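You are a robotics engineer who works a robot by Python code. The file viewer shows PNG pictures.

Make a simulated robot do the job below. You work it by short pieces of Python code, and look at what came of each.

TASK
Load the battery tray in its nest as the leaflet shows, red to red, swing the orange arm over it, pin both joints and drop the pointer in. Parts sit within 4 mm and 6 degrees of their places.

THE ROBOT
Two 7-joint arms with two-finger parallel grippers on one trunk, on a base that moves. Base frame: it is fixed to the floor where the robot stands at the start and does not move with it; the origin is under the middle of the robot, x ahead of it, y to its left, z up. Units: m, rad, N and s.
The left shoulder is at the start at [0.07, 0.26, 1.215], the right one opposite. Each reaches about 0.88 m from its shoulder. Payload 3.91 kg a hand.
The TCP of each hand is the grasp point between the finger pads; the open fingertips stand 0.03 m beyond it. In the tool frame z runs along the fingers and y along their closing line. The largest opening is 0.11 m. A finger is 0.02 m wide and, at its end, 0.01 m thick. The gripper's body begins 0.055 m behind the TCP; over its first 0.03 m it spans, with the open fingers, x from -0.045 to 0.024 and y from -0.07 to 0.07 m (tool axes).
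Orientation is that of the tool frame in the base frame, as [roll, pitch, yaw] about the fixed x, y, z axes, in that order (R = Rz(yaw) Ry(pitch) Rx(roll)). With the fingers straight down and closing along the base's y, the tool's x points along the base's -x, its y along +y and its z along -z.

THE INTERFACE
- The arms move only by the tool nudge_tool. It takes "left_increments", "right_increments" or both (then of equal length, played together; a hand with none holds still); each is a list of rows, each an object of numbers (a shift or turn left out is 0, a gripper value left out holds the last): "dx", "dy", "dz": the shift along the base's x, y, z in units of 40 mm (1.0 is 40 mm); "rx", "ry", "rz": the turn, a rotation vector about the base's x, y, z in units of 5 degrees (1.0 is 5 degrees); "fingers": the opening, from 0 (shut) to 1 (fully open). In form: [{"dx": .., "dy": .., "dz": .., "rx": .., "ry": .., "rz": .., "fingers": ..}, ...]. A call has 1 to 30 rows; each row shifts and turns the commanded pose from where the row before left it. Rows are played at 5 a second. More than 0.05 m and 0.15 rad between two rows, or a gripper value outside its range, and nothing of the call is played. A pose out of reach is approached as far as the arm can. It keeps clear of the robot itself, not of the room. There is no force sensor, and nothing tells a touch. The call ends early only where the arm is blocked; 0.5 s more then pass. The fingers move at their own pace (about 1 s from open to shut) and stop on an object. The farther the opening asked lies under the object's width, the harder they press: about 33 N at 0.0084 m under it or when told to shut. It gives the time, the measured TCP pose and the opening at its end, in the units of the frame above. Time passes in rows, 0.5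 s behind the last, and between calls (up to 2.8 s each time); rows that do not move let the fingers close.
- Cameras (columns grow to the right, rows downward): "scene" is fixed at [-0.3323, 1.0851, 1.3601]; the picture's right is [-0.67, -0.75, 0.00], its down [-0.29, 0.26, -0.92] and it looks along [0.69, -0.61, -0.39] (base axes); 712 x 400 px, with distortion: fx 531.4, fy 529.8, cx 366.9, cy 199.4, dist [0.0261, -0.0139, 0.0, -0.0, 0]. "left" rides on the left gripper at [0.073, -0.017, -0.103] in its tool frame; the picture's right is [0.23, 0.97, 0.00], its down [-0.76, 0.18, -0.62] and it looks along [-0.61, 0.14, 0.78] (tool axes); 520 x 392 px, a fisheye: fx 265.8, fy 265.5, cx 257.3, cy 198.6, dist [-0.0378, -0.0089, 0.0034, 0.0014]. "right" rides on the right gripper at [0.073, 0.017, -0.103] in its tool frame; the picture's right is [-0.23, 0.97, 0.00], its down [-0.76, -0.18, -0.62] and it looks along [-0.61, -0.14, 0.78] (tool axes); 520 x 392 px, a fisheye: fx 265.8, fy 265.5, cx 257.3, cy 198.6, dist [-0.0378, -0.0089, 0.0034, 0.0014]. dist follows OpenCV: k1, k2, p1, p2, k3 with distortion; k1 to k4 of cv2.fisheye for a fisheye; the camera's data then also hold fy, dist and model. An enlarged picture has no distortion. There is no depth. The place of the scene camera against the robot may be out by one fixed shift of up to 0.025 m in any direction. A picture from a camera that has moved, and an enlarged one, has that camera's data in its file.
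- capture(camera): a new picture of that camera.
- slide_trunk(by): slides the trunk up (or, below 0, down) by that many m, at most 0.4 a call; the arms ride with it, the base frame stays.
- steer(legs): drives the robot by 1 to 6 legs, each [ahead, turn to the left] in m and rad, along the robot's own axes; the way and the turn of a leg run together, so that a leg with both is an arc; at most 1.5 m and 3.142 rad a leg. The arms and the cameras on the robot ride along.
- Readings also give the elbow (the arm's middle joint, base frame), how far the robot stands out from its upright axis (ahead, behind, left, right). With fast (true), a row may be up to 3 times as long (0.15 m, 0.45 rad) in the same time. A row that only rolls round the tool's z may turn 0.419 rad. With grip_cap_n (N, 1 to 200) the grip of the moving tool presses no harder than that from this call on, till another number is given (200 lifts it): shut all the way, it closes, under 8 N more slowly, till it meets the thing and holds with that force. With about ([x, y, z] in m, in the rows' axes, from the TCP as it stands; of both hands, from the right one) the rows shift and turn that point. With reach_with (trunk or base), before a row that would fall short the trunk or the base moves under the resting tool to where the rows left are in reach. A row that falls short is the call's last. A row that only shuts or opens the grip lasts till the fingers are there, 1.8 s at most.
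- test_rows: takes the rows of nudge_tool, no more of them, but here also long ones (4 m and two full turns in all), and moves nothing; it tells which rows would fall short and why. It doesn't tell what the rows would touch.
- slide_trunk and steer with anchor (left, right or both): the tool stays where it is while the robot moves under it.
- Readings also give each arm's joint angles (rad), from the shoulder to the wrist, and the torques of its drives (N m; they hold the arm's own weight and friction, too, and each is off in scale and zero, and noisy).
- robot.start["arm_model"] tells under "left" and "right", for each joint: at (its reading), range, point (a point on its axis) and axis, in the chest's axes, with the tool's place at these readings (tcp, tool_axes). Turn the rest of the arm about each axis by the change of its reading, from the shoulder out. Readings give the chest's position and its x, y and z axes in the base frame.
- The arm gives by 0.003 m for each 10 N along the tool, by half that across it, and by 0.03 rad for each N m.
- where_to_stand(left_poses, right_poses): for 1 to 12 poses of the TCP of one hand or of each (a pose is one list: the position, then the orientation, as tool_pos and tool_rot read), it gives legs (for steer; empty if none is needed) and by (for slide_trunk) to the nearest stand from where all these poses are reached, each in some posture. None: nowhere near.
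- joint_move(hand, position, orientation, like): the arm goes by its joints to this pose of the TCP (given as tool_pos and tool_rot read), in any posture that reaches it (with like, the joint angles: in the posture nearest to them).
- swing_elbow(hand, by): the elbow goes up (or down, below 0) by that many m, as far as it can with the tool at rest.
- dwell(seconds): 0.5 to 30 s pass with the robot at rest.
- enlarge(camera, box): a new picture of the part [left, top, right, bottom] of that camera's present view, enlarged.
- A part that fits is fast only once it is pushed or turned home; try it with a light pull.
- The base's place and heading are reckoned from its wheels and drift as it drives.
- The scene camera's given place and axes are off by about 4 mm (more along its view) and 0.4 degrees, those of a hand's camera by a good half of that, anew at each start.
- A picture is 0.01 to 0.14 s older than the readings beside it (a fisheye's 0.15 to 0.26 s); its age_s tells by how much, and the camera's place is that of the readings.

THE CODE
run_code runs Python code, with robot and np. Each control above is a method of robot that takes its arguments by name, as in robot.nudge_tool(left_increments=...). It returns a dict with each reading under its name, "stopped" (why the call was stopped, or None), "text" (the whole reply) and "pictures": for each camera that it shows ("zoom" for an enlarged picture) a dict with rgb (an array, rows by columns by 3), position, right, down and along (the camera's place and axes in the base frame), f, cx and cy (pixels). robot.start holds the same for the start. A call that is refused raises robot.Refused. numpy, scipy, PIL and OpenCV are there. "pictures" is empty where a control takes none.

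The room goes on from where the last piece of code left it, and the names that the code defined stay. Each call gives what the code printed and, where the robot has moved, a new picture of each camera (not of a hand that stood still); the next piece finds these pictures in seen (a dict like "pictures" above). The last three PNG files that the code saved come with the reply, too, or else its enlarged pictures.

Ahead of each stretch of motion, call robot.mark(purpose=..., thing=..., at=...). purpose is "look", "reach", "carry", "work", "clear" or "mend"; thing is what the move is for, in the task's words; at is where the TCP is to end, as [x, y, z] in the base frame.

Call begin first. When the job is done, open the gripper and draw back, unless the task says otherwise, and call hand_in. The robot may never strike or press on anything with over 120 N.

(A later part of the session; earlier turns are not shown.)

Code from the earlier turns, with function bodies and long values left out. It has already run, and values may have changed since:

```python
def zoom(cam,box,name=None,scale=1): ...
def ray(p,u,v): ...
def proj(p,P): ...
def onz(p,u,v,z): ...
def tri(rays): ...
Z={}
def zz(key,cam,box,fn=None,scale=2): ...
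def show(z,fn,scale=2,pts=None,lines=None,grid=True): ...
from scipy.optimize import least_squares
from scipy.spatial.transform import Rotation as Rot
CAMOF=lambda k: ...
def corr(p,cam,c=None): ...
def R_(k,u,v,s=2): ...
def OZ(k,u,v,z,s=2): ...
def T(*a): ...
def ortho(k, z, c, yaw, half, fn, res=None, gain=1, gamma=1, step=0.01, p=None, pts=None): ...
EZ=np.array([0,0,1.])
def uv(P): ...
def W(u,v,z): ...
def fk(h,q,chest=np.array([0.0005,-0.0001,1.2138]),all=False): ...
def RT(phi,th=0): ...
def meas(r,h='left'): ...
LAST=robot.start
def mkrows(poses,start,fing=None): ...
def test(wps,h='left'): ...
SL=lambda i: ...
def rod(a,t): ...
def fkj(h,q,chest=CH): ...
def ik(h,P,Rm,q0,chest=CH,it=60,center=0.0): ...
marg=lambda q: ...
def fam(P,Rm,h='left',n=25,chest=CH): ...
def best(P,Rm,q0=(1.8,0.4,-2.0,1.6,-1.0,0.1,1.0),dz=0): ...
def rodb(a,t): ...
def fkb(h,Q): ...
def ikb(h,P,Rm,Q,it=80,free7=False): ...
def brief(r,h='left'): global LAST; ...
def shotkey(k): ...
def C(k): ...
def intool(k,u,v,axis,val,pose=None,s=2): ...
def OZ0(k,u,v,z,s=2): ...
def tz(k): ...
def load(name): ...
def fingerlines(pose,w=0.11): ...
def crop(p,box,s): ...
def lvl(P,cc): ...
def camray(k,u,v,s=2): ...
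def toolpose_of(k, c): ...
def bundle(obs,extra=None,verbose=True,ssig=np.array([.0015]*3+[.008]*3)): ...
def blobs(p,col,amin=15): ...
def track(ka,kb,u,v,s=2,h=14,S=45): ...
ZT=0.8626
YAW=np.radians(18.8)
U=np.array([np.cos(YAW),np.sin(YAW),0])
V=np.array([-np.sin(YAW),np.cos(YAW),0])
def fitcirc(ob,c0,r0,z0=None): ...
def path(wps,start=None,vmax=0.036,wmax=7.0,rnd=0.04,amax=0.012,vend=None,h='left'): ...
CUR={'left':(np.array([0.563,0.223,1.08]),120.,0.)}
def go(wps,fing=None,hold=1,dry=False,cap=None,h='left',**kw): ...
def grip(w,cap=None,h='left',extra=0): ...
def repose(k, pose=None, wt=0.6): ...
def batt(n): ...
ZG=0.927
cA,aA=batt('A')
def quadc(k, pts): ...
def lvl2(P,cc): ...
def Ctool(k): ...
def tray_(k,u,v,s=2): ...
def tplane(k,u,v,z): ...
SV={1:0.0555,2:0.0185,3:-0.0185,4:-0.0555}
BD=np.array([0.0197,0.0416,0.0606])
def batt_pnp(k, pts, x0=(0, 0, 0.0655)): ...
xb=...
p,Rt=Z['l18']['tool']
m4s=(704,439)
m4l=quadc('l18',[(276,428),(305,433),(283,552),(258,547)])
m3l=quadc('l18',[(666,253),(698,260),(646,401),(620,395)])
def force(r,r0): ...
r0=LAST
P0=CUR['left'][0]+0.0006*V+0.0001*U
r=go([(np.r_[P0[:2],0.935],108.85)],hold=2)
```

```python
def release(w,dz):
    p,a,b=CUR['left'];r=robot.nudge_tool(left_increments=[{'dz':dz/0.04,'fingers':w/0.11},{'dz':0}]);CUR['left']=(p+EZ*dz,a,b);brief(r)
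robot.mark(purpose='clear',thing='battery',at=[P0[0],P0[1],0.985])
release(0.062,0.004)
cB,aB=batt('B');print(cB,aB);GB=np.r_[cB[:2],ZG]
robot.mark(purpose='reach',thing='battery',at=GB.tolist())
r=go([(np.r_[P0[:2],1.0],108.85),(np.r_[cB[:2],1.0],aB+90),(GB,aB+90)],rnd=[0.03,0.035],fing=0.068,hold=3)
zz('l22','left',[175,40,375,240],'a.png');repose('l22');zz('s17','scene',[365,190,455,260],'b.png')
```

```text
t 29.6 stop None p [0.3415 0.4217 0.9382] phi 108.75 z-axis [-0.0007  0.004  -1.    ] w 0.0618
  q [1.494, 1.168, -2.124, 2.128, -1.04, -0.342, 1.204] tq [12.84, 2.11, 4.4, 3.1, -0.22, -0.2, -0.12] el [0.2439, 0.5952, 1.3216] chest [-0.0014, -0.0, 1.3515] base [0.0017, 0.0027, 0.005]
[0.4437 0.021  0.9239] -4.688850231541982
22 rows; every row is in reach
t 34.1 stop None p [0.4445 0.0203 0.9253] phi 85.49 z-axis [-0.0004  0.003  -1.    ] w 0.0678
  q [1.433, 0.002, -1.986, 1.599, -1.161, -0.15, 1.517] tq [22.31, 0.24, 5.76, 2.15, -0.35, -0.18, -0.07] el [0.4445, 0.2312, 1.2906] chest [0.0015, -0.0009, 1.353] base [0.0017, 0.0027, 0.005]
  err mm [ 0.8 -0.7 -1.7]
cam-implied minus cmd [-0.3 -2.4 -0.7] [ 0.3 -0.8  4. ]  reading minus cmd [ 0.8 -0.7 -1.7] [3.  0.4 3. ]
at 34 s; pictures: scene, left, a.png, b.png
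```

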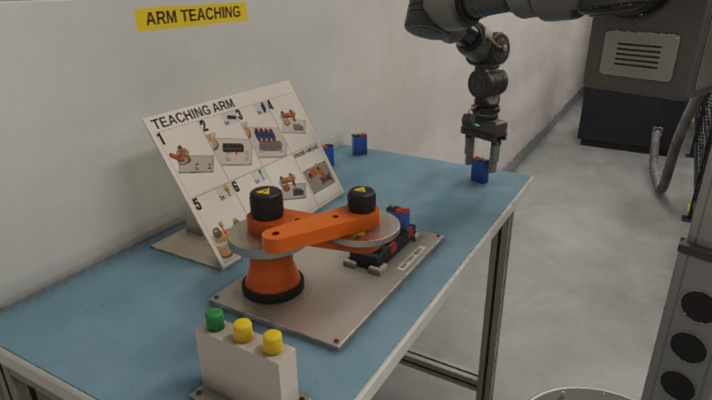

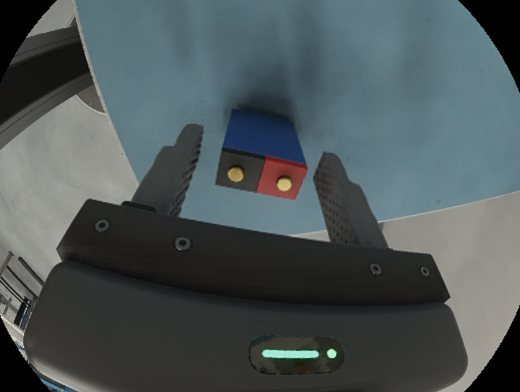

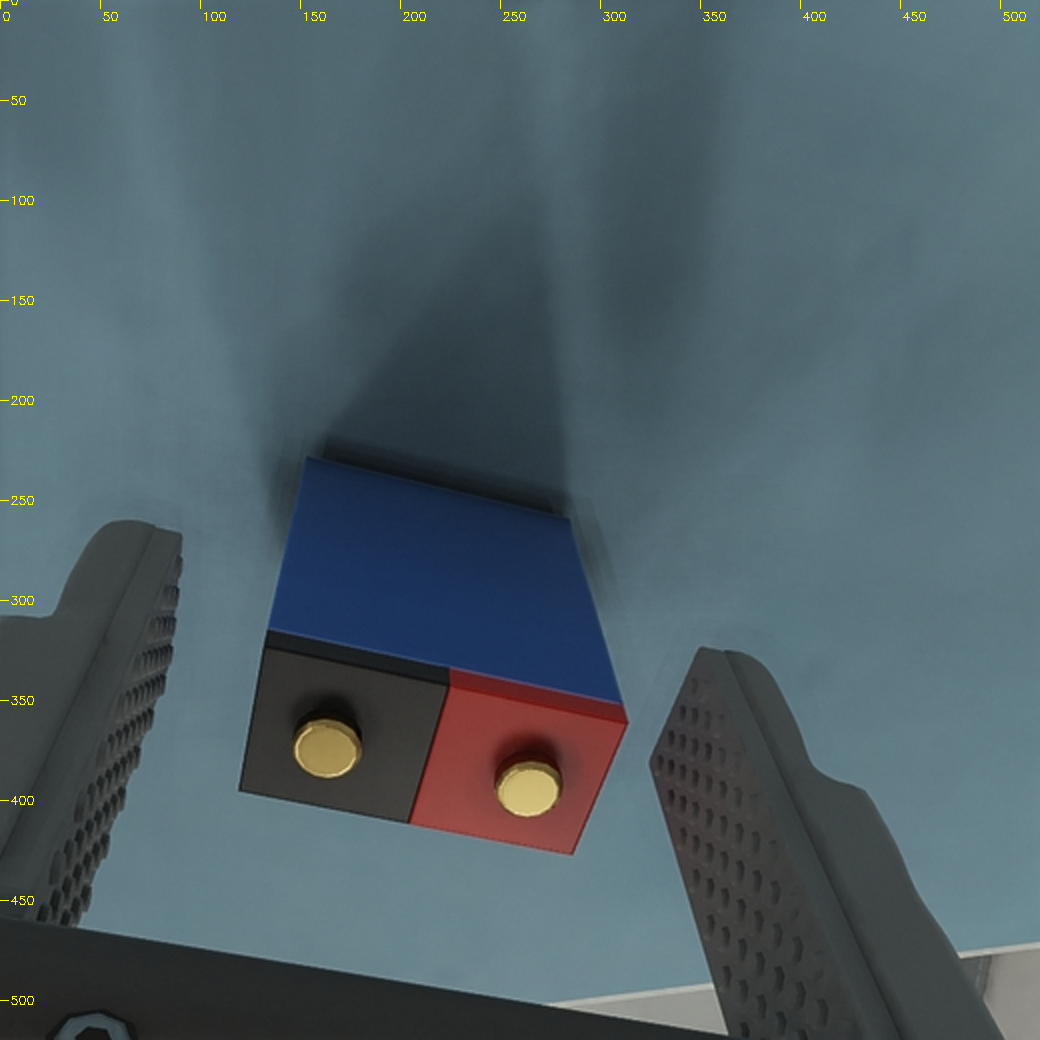

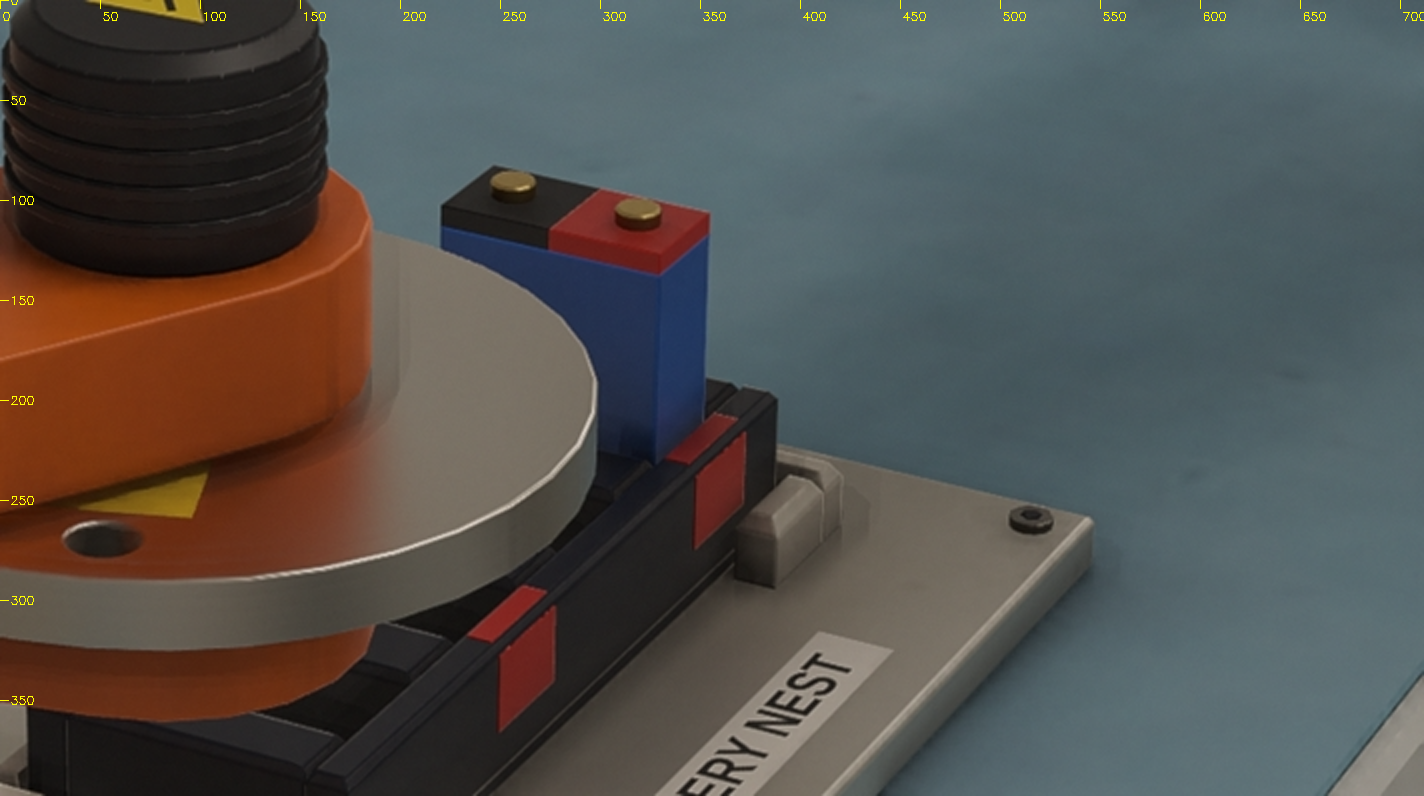

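```python
xb=batt_pnp('l22',{(1,-1,1):(265,647),(1,1,1):(629,723),(-1,1,1):(573,855),(-1,-1,1):(239,790),(1,-1,0):(306,457),(1,1,0):(569,518)})
r=grip(0.0,cap=25)
if 0.036<r['left_grip_width']<0.044:
    robot.mark(purpose='carry',thing='battery',at=W(0,SV[3],0.939).tolist())
    T_=W(-0.0006,SV[3]-0.0007-xb[0],0.972)
    r=go([(np.r_[GB[:2],1.018],aB+90),(np.r_[T_[:2],1.018],108.85),(T_,108.85)],rnd=[0.06,0.02],hold=3)
    zz('l23','left',[175,40,375,240],'a.png');zz('l24','left',[175,0,395,220]);repose('l23');repose('l24');zz('s18','scene',[365,190,455,260],'b.png')
    ortho('l24',0.8972,W(0,0.02,0),YAW,(0.045,0.08),'c.png',gain=1.6,gamma=0.7)
```

```text
battery bottom in tool [ 0.71 -1.02 64.16] turn deg [ 0.12 -0.34  0.33] rms 0.06
t 35.5 stop None p [0.4442 0.0207 0.9262] phi 85.49 z-axis [ 0.0018  0.0029 -1.    ] w 0.0419
  q [1.435, 0.003, -1.986, 1.599, -1.162, -0.15, 1.517] tq [21.97, -0.78, 5.6, 1.45, -0.29, -0.03, -0.11] el [0.4445, 0.2312, 1.2906] chest [0.0014, -0.0007, 1.353] base [0.0017, 0.0027, 0.005]
  err mm [ 0.5 -0.3 -0.8]
23 rows; every row is in reach
t 40.2 stop None p [0.3275 0.4552 0.9719] phi 108.80 z-axis [ 0.0037  0.0034 -1.    ] w 0.0419
  q [1.599, 1.3, -2.126, 2.168, -1.119, -0.284, 1.131] tq [12.17, 0.84, 4.95, 2.67, -0.38, -0.05, 0.01] el [0.1961, 0.6217, 1.3387] chest [-0.0, 0.0003, 1.3532] base [0.0017, 0.0027, 0.005]
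  err mm [-1.3  0.2 -0.1]
cam-implied minus cmd [-0.5  1.7 -2. ] [ 2.8 -2.4  3. ]  reading minus cmd [-1.3  0.2 -0.1] [ 3.4 -3.7 -0.8]
cam-implied minus cmd [-0.5  1.7 -2. ] [ 2.8 -2.4  3. ]  reading minus cmd [-1.3  0.2 -0.1] [ 3.4 -3.7 -0.8]
at 40 s; pictures: scene, left, a.png, b.png, c.png
```

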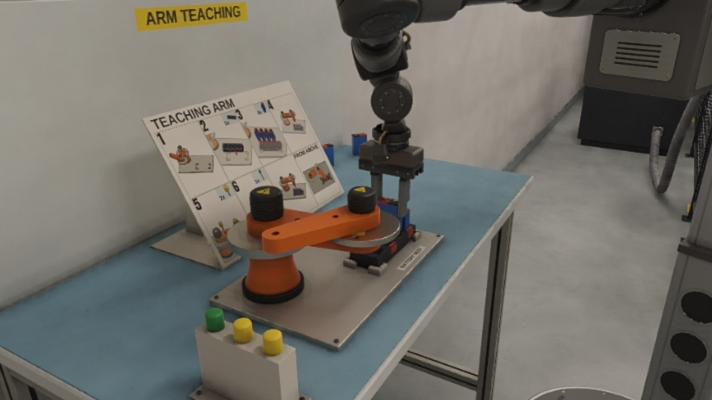

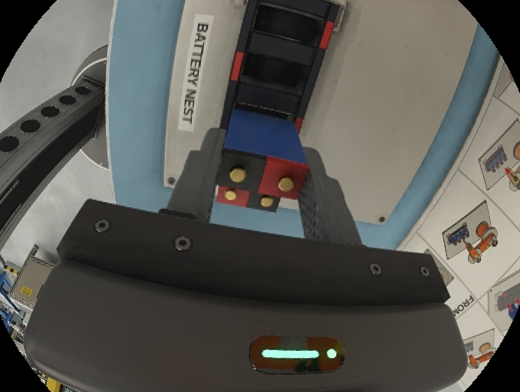

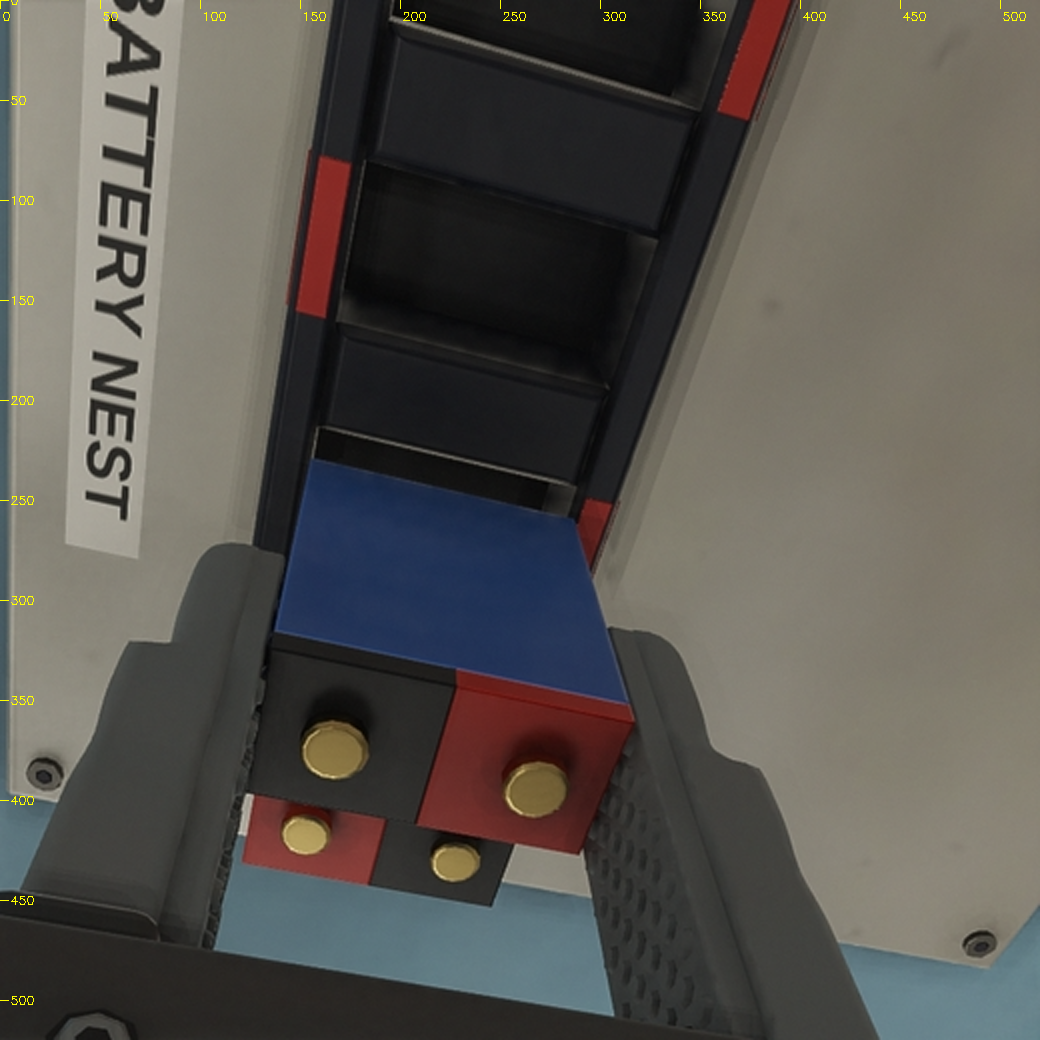

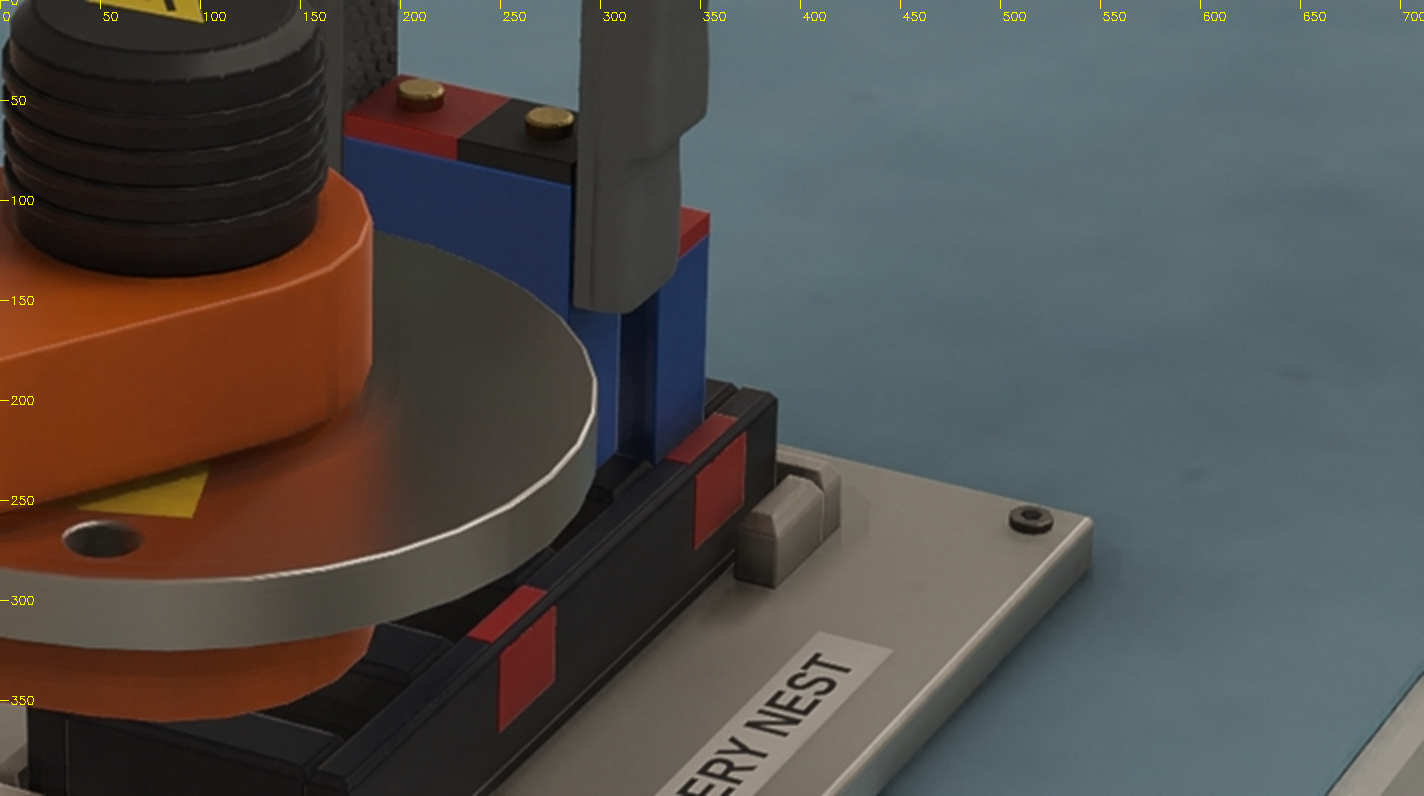

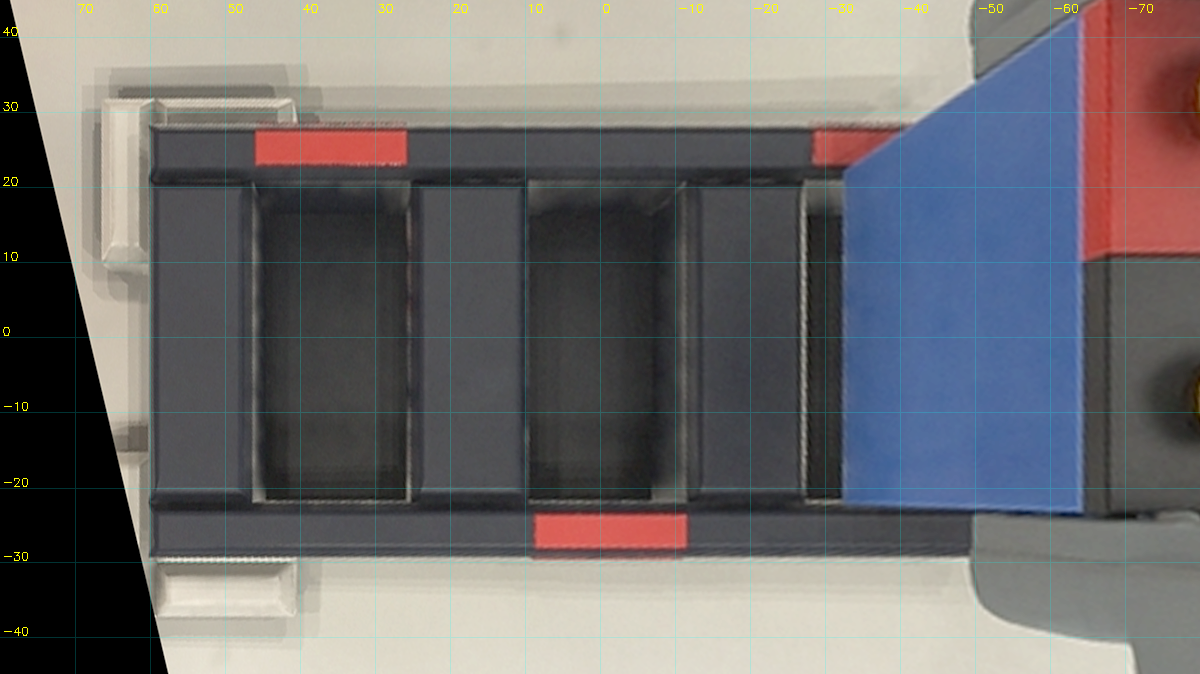

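```python
xb=batt_pnp('l23',{(1,-1,1):(272,647),(1,1,1):(634,722),(-1,1,1):(580,853),(-1,-1,1):(246,791),(1,-1,0):(314,459),(1,1,0):(575,519)})
p,Rt=Z['l23']['tool'];bb=uv(p+Rt@xb[:3]);print('battery bottom uv',bb)
m2l=quadc('l23',[(319,155),(352,163),(326,318),(296,312)]);m2=uv(OZ(*m2l,0.8972));print(m2)
slot=np.array([-0.0005,m2[1]-0.0371]);dd=slot-bb[:2];print('correction',dd)
if np.abs(dd).max()<0.002:
    r0=LAST;P0=CUR['left'][0]+dd[0]*U+dd[1]*V
    r=go([(np.r_[P0[:2],0.967],108.85),(np.r_[P0[:2],0.936],108.85)],rnd=0.002,vend=(0.03,0.006),hold=2);force(r,r0)
    zz('s19','scene',[365,190,455,260],'b.png')
```

```text
battery bottom in tool [ 0.5   0.19 64.76] turn deg [-0.27 -0.41 -0.12] rms 0.05
battery bottom uv [-0.0005 -0.0189  0.9068]
[-0.0256  0.0185  0.8972]
correction [0.     0.0003]
9 rows; every row is in reach
t 42.1 stop None p [0.3282 0.456  0.9406] phi 109.03 z-axis [-0.0014  0.0059 -1.    ] w 0.0419
  q [1.478, 1.267, -2.108, 2.094, -1.028, -0.326, 1.077] tq [9.9, 1.54, 2.77, 2.61, 0.55, -0.09, -0.02] el [0.2035, 0.6139, 1.326] chest [-0.0002, 0.0001, 1.3556] base [0.0017, 0.0027, 0.005]
  err mm [-0.6  0.8  4.6]
  contact force est [1.1 0.1 7.5]
at 42 s; pictures: scene, left, b.png
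```

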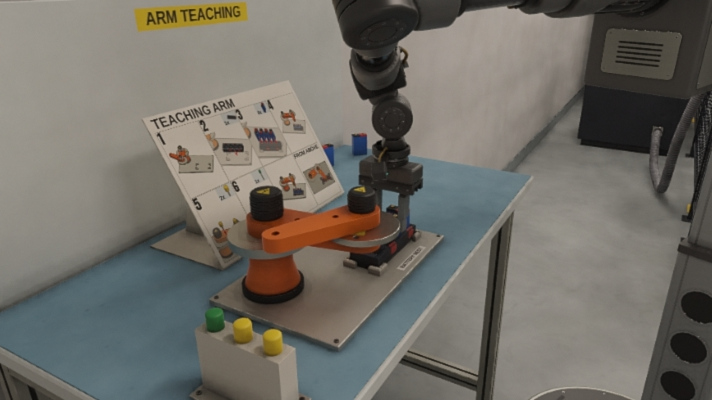

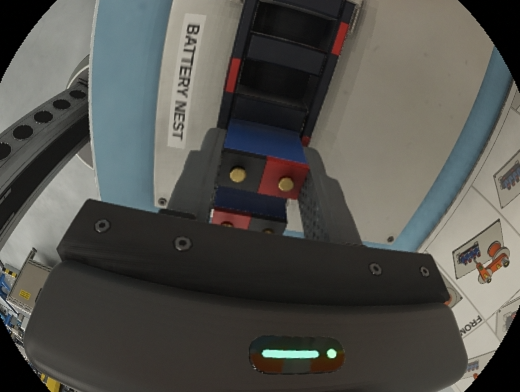

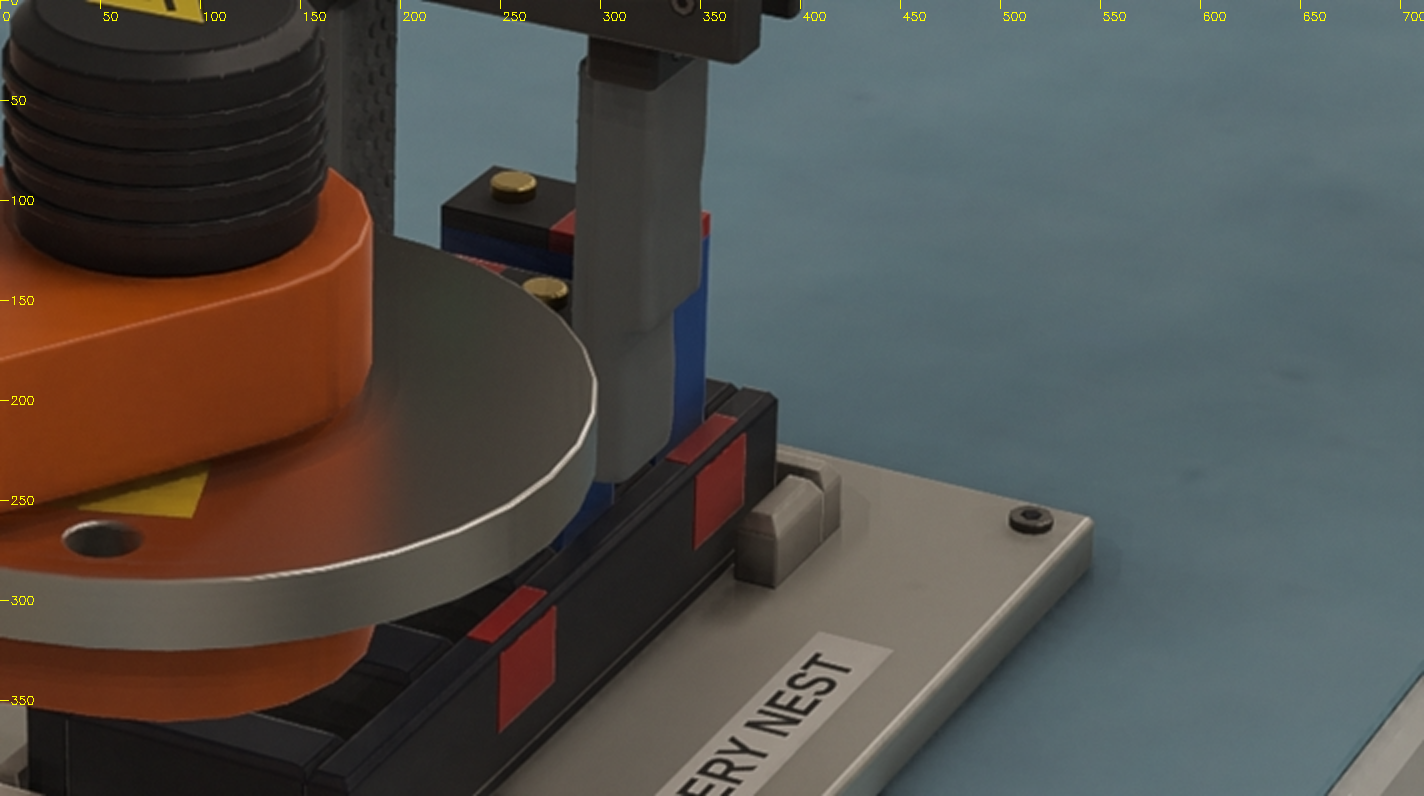

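```python
zz('s20','scene',[120,0,360,135],'a.png');zz('s21','scene',[440,60,620,200],'b.png')
zz('r8','right',[400,170,520,340],'c.png')
```

```text
at 42 s; pictures: a.png, b.png, c.png
```

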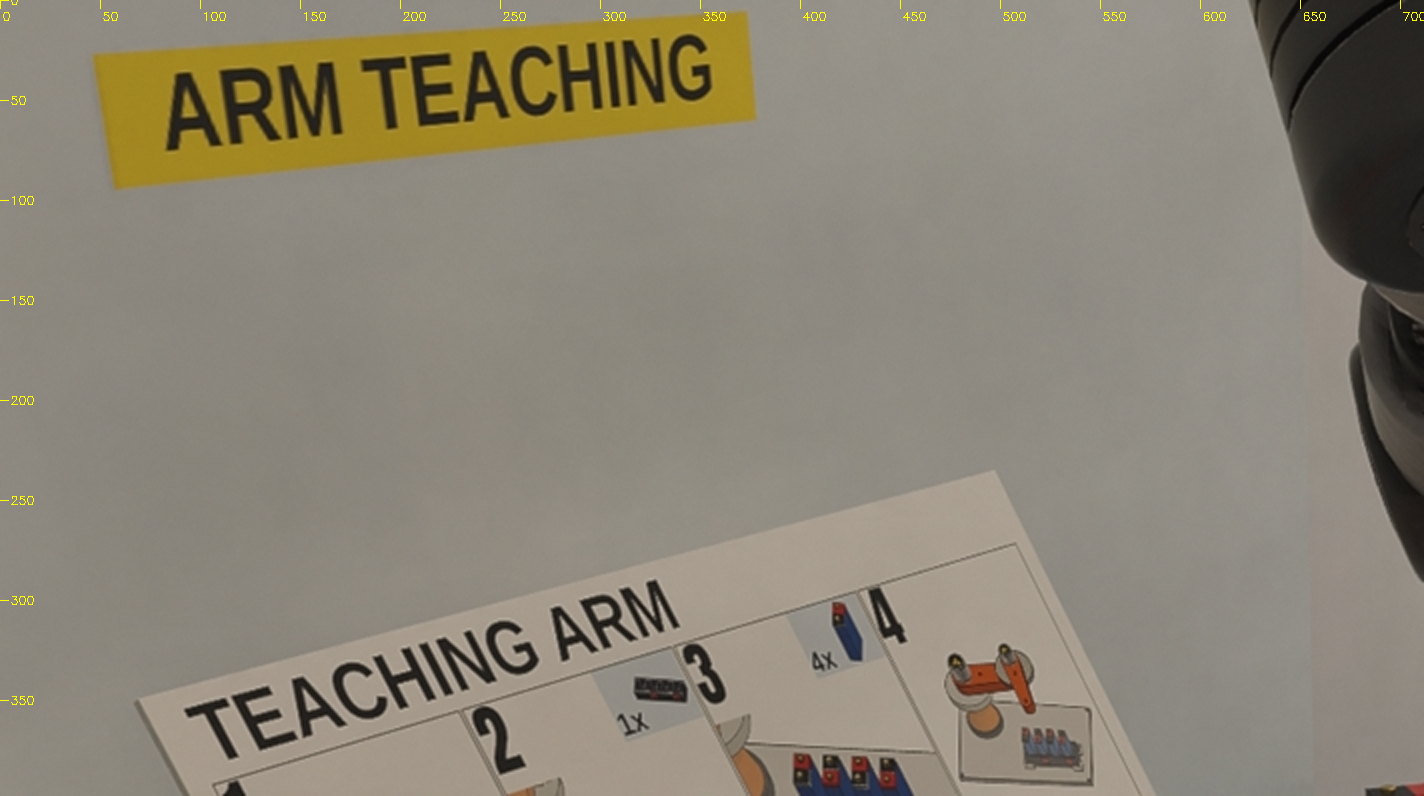

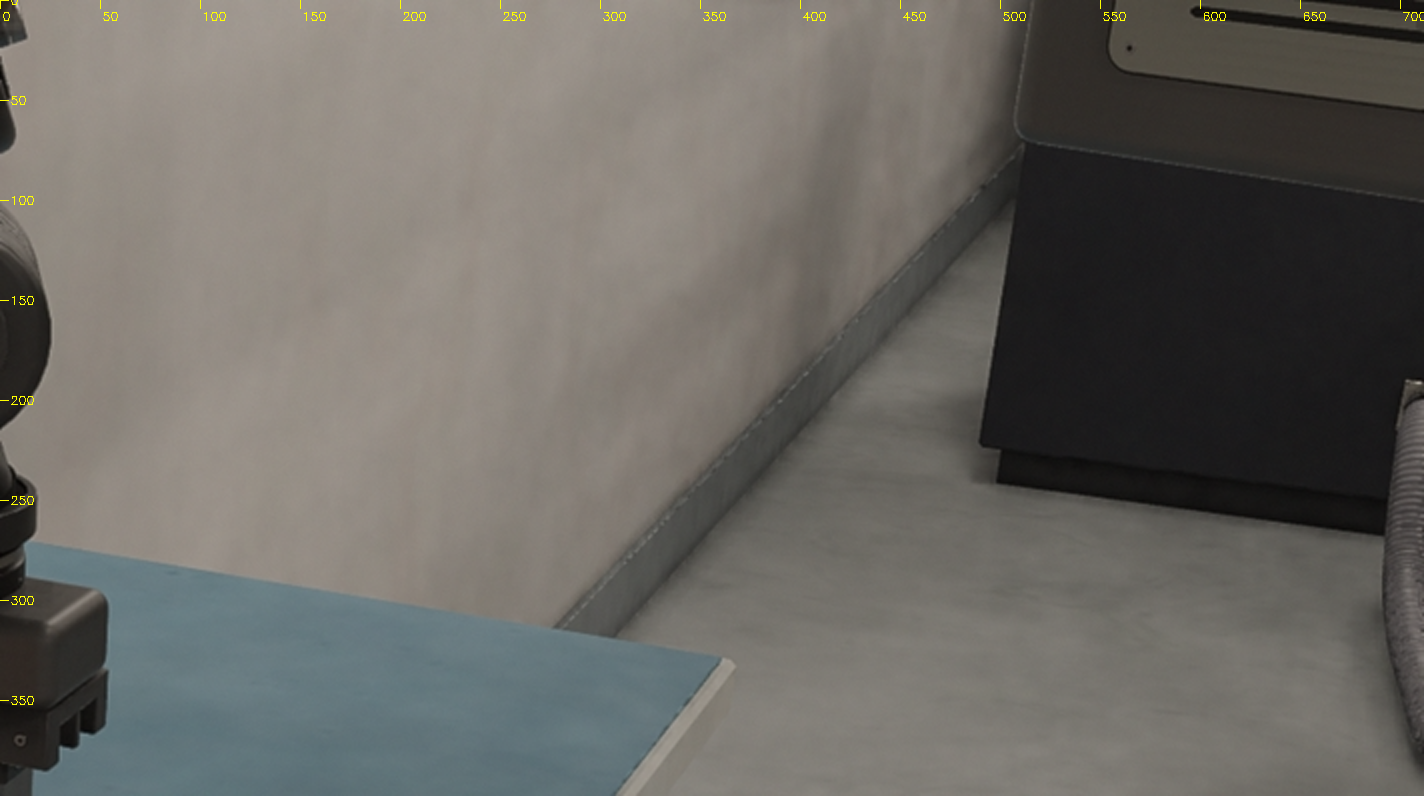

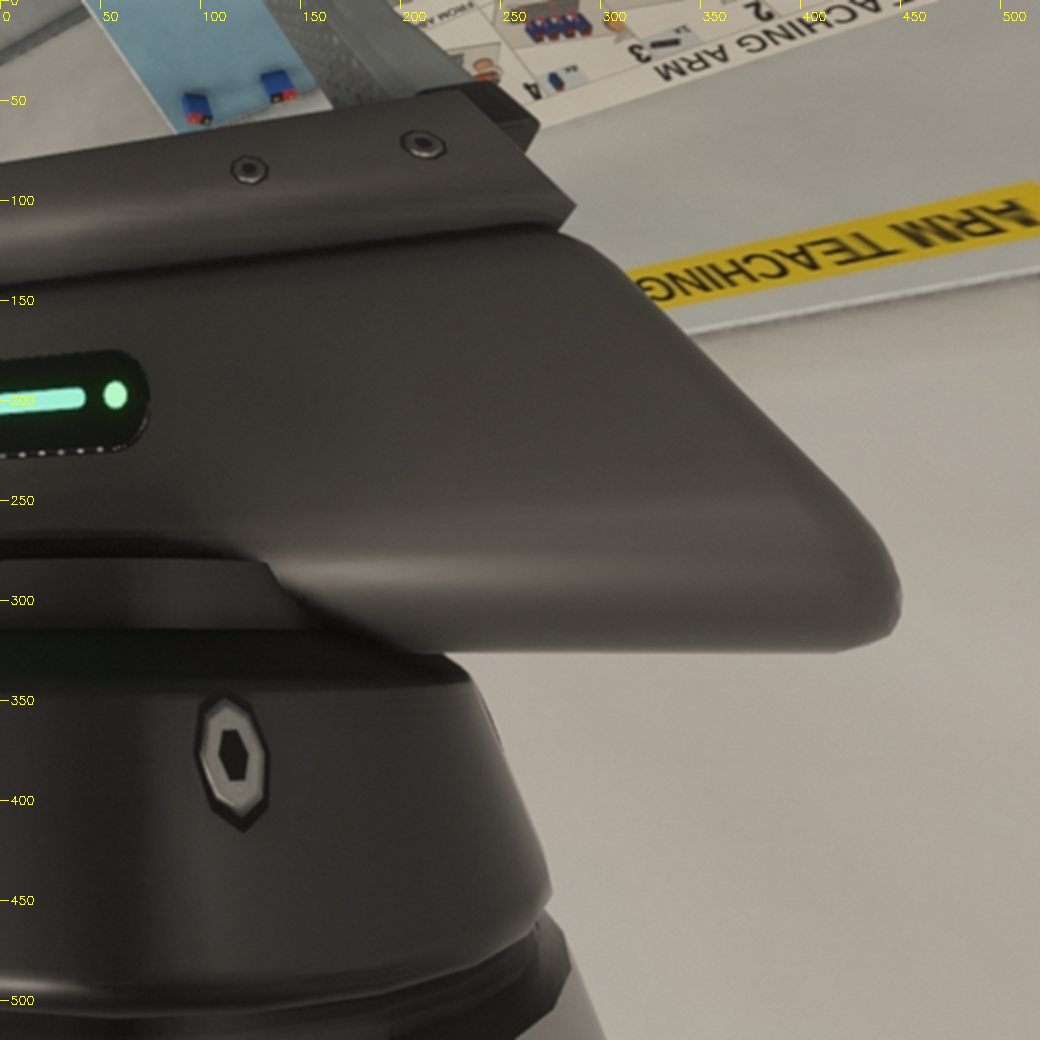

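```python
P,e=T(('s20',114,189),('r8',1030,180));print('sign corner',uv(P),e)
for a in [(620,635),(1010,210)]:print('wall foot',uv(OZ('s21',*a,0)))
for a in [(405,257),(270,322)]:print('table far edge',uv(OZ('s2',*a,ZT)))
for n in 'CD':
    c,a=batt(n);print(n,c,uv(c),a)
for nm,a,b in [('C',(207,629),(345,655)),('Cb',(190,686),(323,704)),('D',(683,519),(836,490)),('Db',(687,577),(838,548))]:
    d=OZ('r4',*b,0.922)-OZ('r4',*a,0.922);print(nm,np.degrees(np.arctan2(d[1],d[0])),np.linalg.norm(d))
# camera cube extent from the scene picture at the first battery
pA=np.r_[cA[:2],ZG];Rt=RT(aA-90)
for a in [(373,141),(388,141),(380,131),(384,148),(397,129),(376,135)]:
    o,d=R_('s0',a[0],a[1],1);o=Rt.T@(o-pA);d=Rt.T@d;print(a,o+d*(-0.017-o[1])/d[1])
show(crop(corr(Z['s0'],'scene'),(340,0,430,50),0),'a.png',12)
import glob;print(sorted(glob.glob('pics/*scene.png')))
```

```text
sign corner [0.4532 0.1171 1.2604] [0.08 0.08]
wall foot [ 0.4759 -2.9757  0.    ]
wall foot [ 0.4711 -5.9699  0.    ]
table far edge [ 0.4433 -0.57    0.8626]
table far edge [ 0.4438 -0.511   0.8626]
C [0.8233 0.103  0.924 ] [ 0.3541 -0.5124  0.924 ] -114.86735294855801
D [0.8021 0.2452 0.924 ] [ 0.3798 -0.371   0.924 ] 94.74267431022804
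C 63.02508094313691 0.0440093392157885
Cb 66.5238008136582 0.04208727425517561
D 91.57822806450855 0.0419569541573458
Db 92.06087568518494 0.04214385240262329
(373, 141) [ 0.0976 -0.017  -0.1095]
(388, 141) [ 0.0653 -0.017  -0.1122]
(380, 131) [ 0.0826 -0.017  -0.1322]
(384, 148) [ 0.0737 -0.017  -0.0963]
(397, 129) [ 0.0467 -0.017  -0.1392]
(376, 135) [ 0.0911 -0.017  -0.123 ]
['pics/000_scene.png', 'pics/001_scene.png', 'pics/039_scene.png', 'pics/042_scene.png', 'pics/054_scene.png', 'pics/064_scene.png', 'pics/072_scene.png', 'pics/077_scene.png', 'pics/083_scene.png', 'pics/090_scene.png', 'pics/095_scene.png', 'pics/100_scene.png', 'pics/106_scene.png', 'pics/113_scene.png', 'pics/117_scene.png']
at 42 s; pictures: a.png
```

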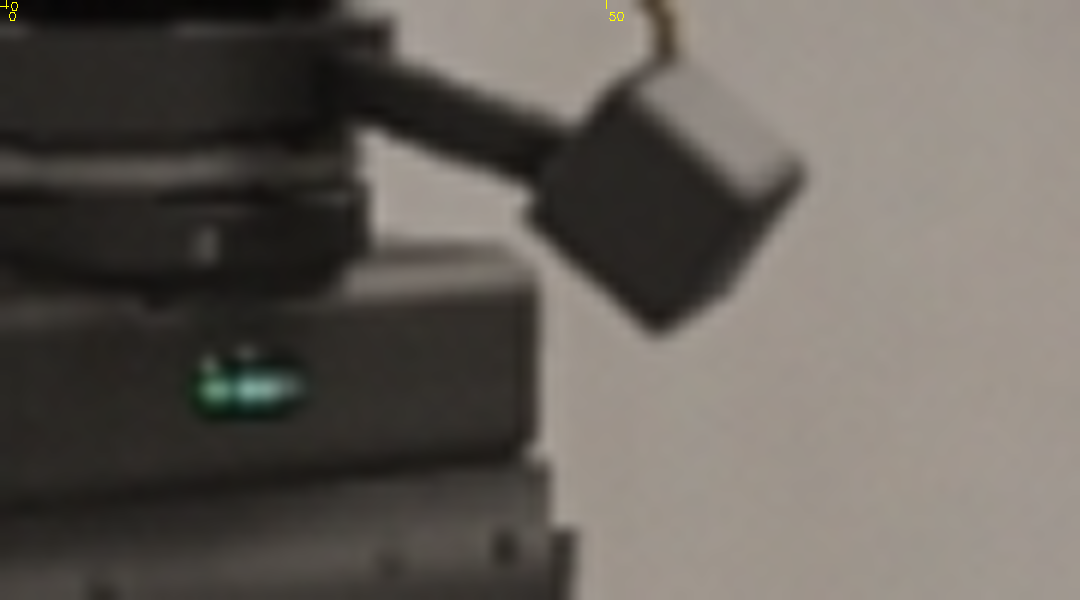

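```python
cC,aC=batt('C');cD,aD=batt('D');aC=245.0;aD=92.0
def evalstand(poses,psi,dz,bxy=(0,0),q0=None):
    Rz=Rot.from_euler('z',-psi,degrees=True).as_matrix()
    P=np.array([Rz@(np.array(p[0])-np.array([*bxy,1.2138+dz])) for p in poses]);Rm=np.array([Rz@RT(*p[1:]) for p in poses])
    az=np.arctan2(P[:,1]-0.26,P[:,0]-0.07);Q0=np.tile([1.5,0.4,-1.9,1.6,-1.0,0.0,0.],(len(P),1));Q0[:,1]=np.clip(0.5+az,-0.3,2.4)
    Q,M,pts=ikb('left',P,Rm,Q0,it=120);return Q,M,pts@Rz+np.array([*bxy,1.2138+dz])
KP=[(np.r_[cD[:2],0.925],2,25),(np.r_[cD[:2],0.98],2,25),(np.r_[cC[:2],0.925],-25,15),(np.r_[cC[:2],0.98],-25,15),(W(0.15,-0.25,0.98),50,25),(W(0.08,-0.05,0.98),100,25),(W(0,0.0185,0.975),108.8,25),(W(0,0.0185,0.935),108.8,25),(W(0,0.0555,0.975),108.8,15),(W(0,0.0555,0.935),108.8,15)]
for psi in (0,-10,-20,-30,-40):
    for dz in (0.08,0.14,0.2):
        Q,M,pts=evalstand(KP,psi,dz);print(psi,dz,np.round(M,2))
Q,M,pts=evalstand(KP,-30,0.2);print(np.round(Q,2));print(np.round(pts[:,3],2))
```

```text
0 0.08 [-0.02  0.27 -0.18 -0.18  0.26  0.12  0.04  0.08  0.03  0.12]
0 0.14 [-0.12 -0.03 -0.19 -0.19  0.28  0.16  0.11  0.15  0.16  0.26]
0 0.2 [-0.17 -0.13 -0.2  -0.19  0.31  0.21  0.18  0.24  0.3   0.39]
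-10 0.08 [ 0.6   0.53 -0.13 -0.1   0.2   0.03 -0.04 -0.    0.21  0.28]
-10 0.14 [ 0.53  0.6  -0.15 -0.13  0.23  0.1   0.04  0.13  0.17  0.3 ]
-10 0.2 [ 0.01  0.51 -0.16 -0.15  0.28  0.19  0.18  0.27  0.38  0.51]
-20 0.08 [ 0.6   0.52  0.42  0.47  0.13 -0.07  0.09  0.16  0.19  0.26]
-20 0.14 [0.7  0.6  0.1  0.41 0.18 0.02 0.21 0.17 0.3  0.38]
-20 0.2 [ 0.72  0.71 -0.1   0.06  0.25  0.18  0.25  0.39  0.43  0.52]
-30 0.08 [0.6  0.5  0.52 0.46 0.02 0.17 0.09 0.16 0.22 0.28]
-30 0.14 [0.73 0.61 0.6  0.53 0.12 0.29 0.21 0.3  0.32 0.4 ]
-30 0.2 [0.81 0.74 0.46 0.61 0.24 0.29 0.35 0.46 0.44 0.1 ]
-40 0.08 [ 0.64  0.47  0.53  0.44 -0.09  0.18  0.15  0.21  0.29  0.35]
-40 0.14 [0.81 0.66 0.63 0.54 0.04 0.29 0.25 0.34 0.26 0.15]
-40 0.2 [0.82 0.82 0.74 0.64 0.29 0.42 0.07 0.03 0.13 0.09]
[[ 1.11  0.96 -1.76  1.02 -0.61 -0.21 -0.93]
 [ 1.24  1.04 -1.77  1.18 -0.72 -0.26 -0.89]
 [ 1.23  0.53 -2.02  0.49 -0.71  0.29 -1.25]
 [ 1.34  0.66 -1.9   0.74 -0.85  0.14 -1.28]
 [ 1.42  1.13 -2.21  2.06 -1.22 -0.72  0.82]
 [ 0.89  1.56 -1.8   2.07 -1.18 -0.58  1.24]
 [ 0.53  1.67 -1.79  2.16 -0.81 -0.67  1.25]
 [ 0.45  1.57 -1.79  2.05 -0.72 -0.67  1.22]
 [ 0.45  1.8  -1.96  2.07 -0.28 -0.47  0.86]
 [ 1.89  2.32 -2.47  1.93 -1.15 -0.66  0.51]]
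[[0.52 0.34 1.3 ]
 [0.52 0.36 1.34]
 [0.55 0.18 1.29]
 [0.56 0.22 1.33]
 [0.51 0.39 1.37]
 [0.4  0.51 1.39]
 [0.37 0.52 1.42]
 [0.39 0.51 1.38]
 [0.35 0.53 1.46]
 [0.14 0.55 1.31]]
at 42 s; pictures: none, as the robot has not moved
```

```python
robot.mark(purpose='clear',thing='battery',at=[P0[0],P0[1],1.02])
release(0.064,0.003)
r=go([(np.r_[P0[:2],1.02],108.85)],fing=0.068,hold=0)
robot.mark(purpose='reach',thing='battery',at=[cD[0],cD[1],0.925])
b0=np.array(r['robot x, y, heading'])
r=robot.steer(legs=[[0,-0.524]]);brief(r);print(r['text'])
```

```text
t 42.9 stop None p [0.3302 0.4571 0.9376] phi 108.98 z-axis [-0.0053 -0.0018 -1.    ] w 0.0637
  q [1.475, 1.265, -2.108, 2.087, -1.023, -0.318, 1.07] tq [12.32, 2.97, 4.48, 2.91, -0.21, -0.09, -0.07] el [0.2053, 0.6125, 1.3278] chest [0.0005, 0.0007, 1.3552] base [0.0017, 0.0027, 0.005]
6 rows; every row is in reach
t 44.4 stop None p [0.329  0.4552 1.0195] phi 109.09 z-axis [-0.0012 -0.0015 -1.    ] w 0.0677
  q [1.665, 1.349, -1.998, 2.243, -1.292, -0.188, 1.194] tq [10.91, -0.96, 5.16, 1.88, -0.32, -0.08, -0.02] el [0.1869, 0.6221, 1.3528] chest [0.0005, 0.0007, 1.3553] base [0.0017, 0.0027, 0.005]
  err mm [ 0.2 -0.  -0.5]
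t 46.8 stop None p [0.5151 0.2257 1.0187] phi 78.61 z-axis [-0.0004  0.0011 -1.    ] w 0.0677
  q [1.663, 1.347, -1.995, 2.244, -1.295, -0.187, 1.197] tq [10.27, -0.65, 4.84, 1.87, -0.31, -0.07, -0.03] el [0.4741, 0.4465, 1.3524] chest [0.0002, -0.001, 1.3556] base [-0.0031, -0.0019, -0.526]
time_s: 46.8
left_tool_pos: [0.5151, 0.2257, 1.0187]
left_tool_rot: [-3.141, -0.001, 1.372]
left_grip_width: 0.0677
left_joint angles: [1.663, 1.347, -1.995, 2.244, -1.295, -0.187, 1.197]
left_joint torques: [10.27, -0.65, 4.84, 1.87, -0.31, -0.07, -0.03]
left_elbow: [0.4741, 0.4465, 1.3524]
right_tool_pos: [0.2787, -0.1515, 1.3985]
right_tool_rot: [3.141, 0.001, 2.612]
right_grip_width: 0.1099
right_joint angles: [2.417, 0.033, -1.405, 1.901, -1.395, 0.85, -2.688]
right_joint torques: [12.33, 4.63, 4.69, -4.76, -0.06, -0.05, 0.07]
right_elbow: [0.1502, -0.3713, 1.6439]
trunk travel left (down, up): [-0.866, 0.074]
robot x, y, heading: [-0.0031, -0.0019, -0.526]
stands out: [0.402, 0.284, 0.696, 0.323]
chest position: [0.0002, -0.001, 1.3556]
chest axes: [[0.8632, -0.5049, -0.0003], [0.5049, 0.8632, 0.0004], [0.0001, -0.0005, 1.0]]
at 47 s; pictures: scene, right, left
```

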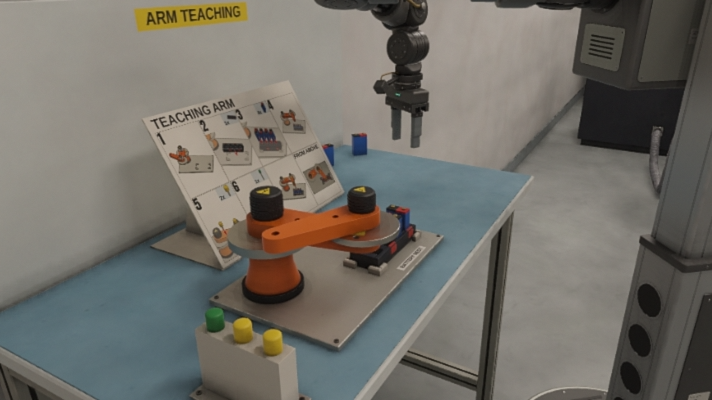

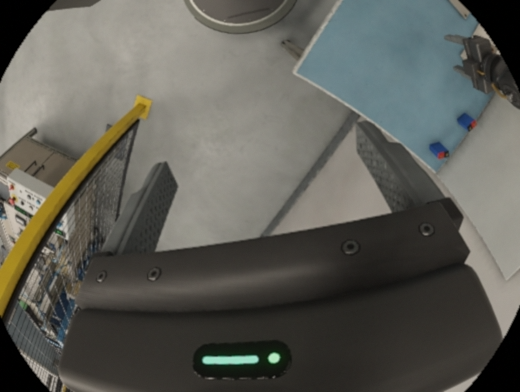

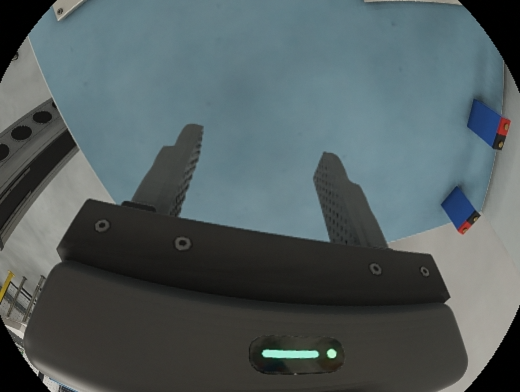

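```python
r=robot.dwell(seconds=0.5);brief(r)
Rz=Rot.from_euler('z',-30.33,degrees=True).as_matrix()
CUR['left']=((Rz@CUR['left'][0]*2+meas(r)[0])/3,108.85-30.33,0.);print(CUR)
zz('l25','left',[430,90,518,240],'a.png');zz('l26','left',[45,2,125,60],'b.png');zz('s22','scene',[355,70,470,160],'c.png')
repose('l25');repose('l26')
```

```text
t 47.3 stop None p [0.5148 0.2265 1.0191] phi 78.61 z-axis [-0.0023  0.0015 -1.    ] w 0.0677
  q [1.663, 1.347, -1.995, 2.244, -1.295, -0.187, 1.197] tq [10.5, -0.47, 4.88, 2.46, -0.31, -0.12, -0.03] el [0.4741, 0.4465, 1.3524] chest [0.0011, -0.0011, 1.3568] base [-0.0031, -0.0019, -0.526]
{'left': (array([0.5141, 0.2267, 1.0197]), 78.52, 0.0)}
cam-implied minus cmd [-0.9  0.7 -1.3] [-0.6  3.   3. ]  reading minus cmd [ 0.7 -0.2 -0.6] [1.5 2.3 1.6]
cam-implied minus cmd [-0.9  0.7 -1.3] [-0.6  3.   3. ]  reading minus cmd [ 0.7 -0.2 -0.6] [1.5 2.3 1.6]
at 47 s; pictures: scene, a.png, b.png, c.png
```

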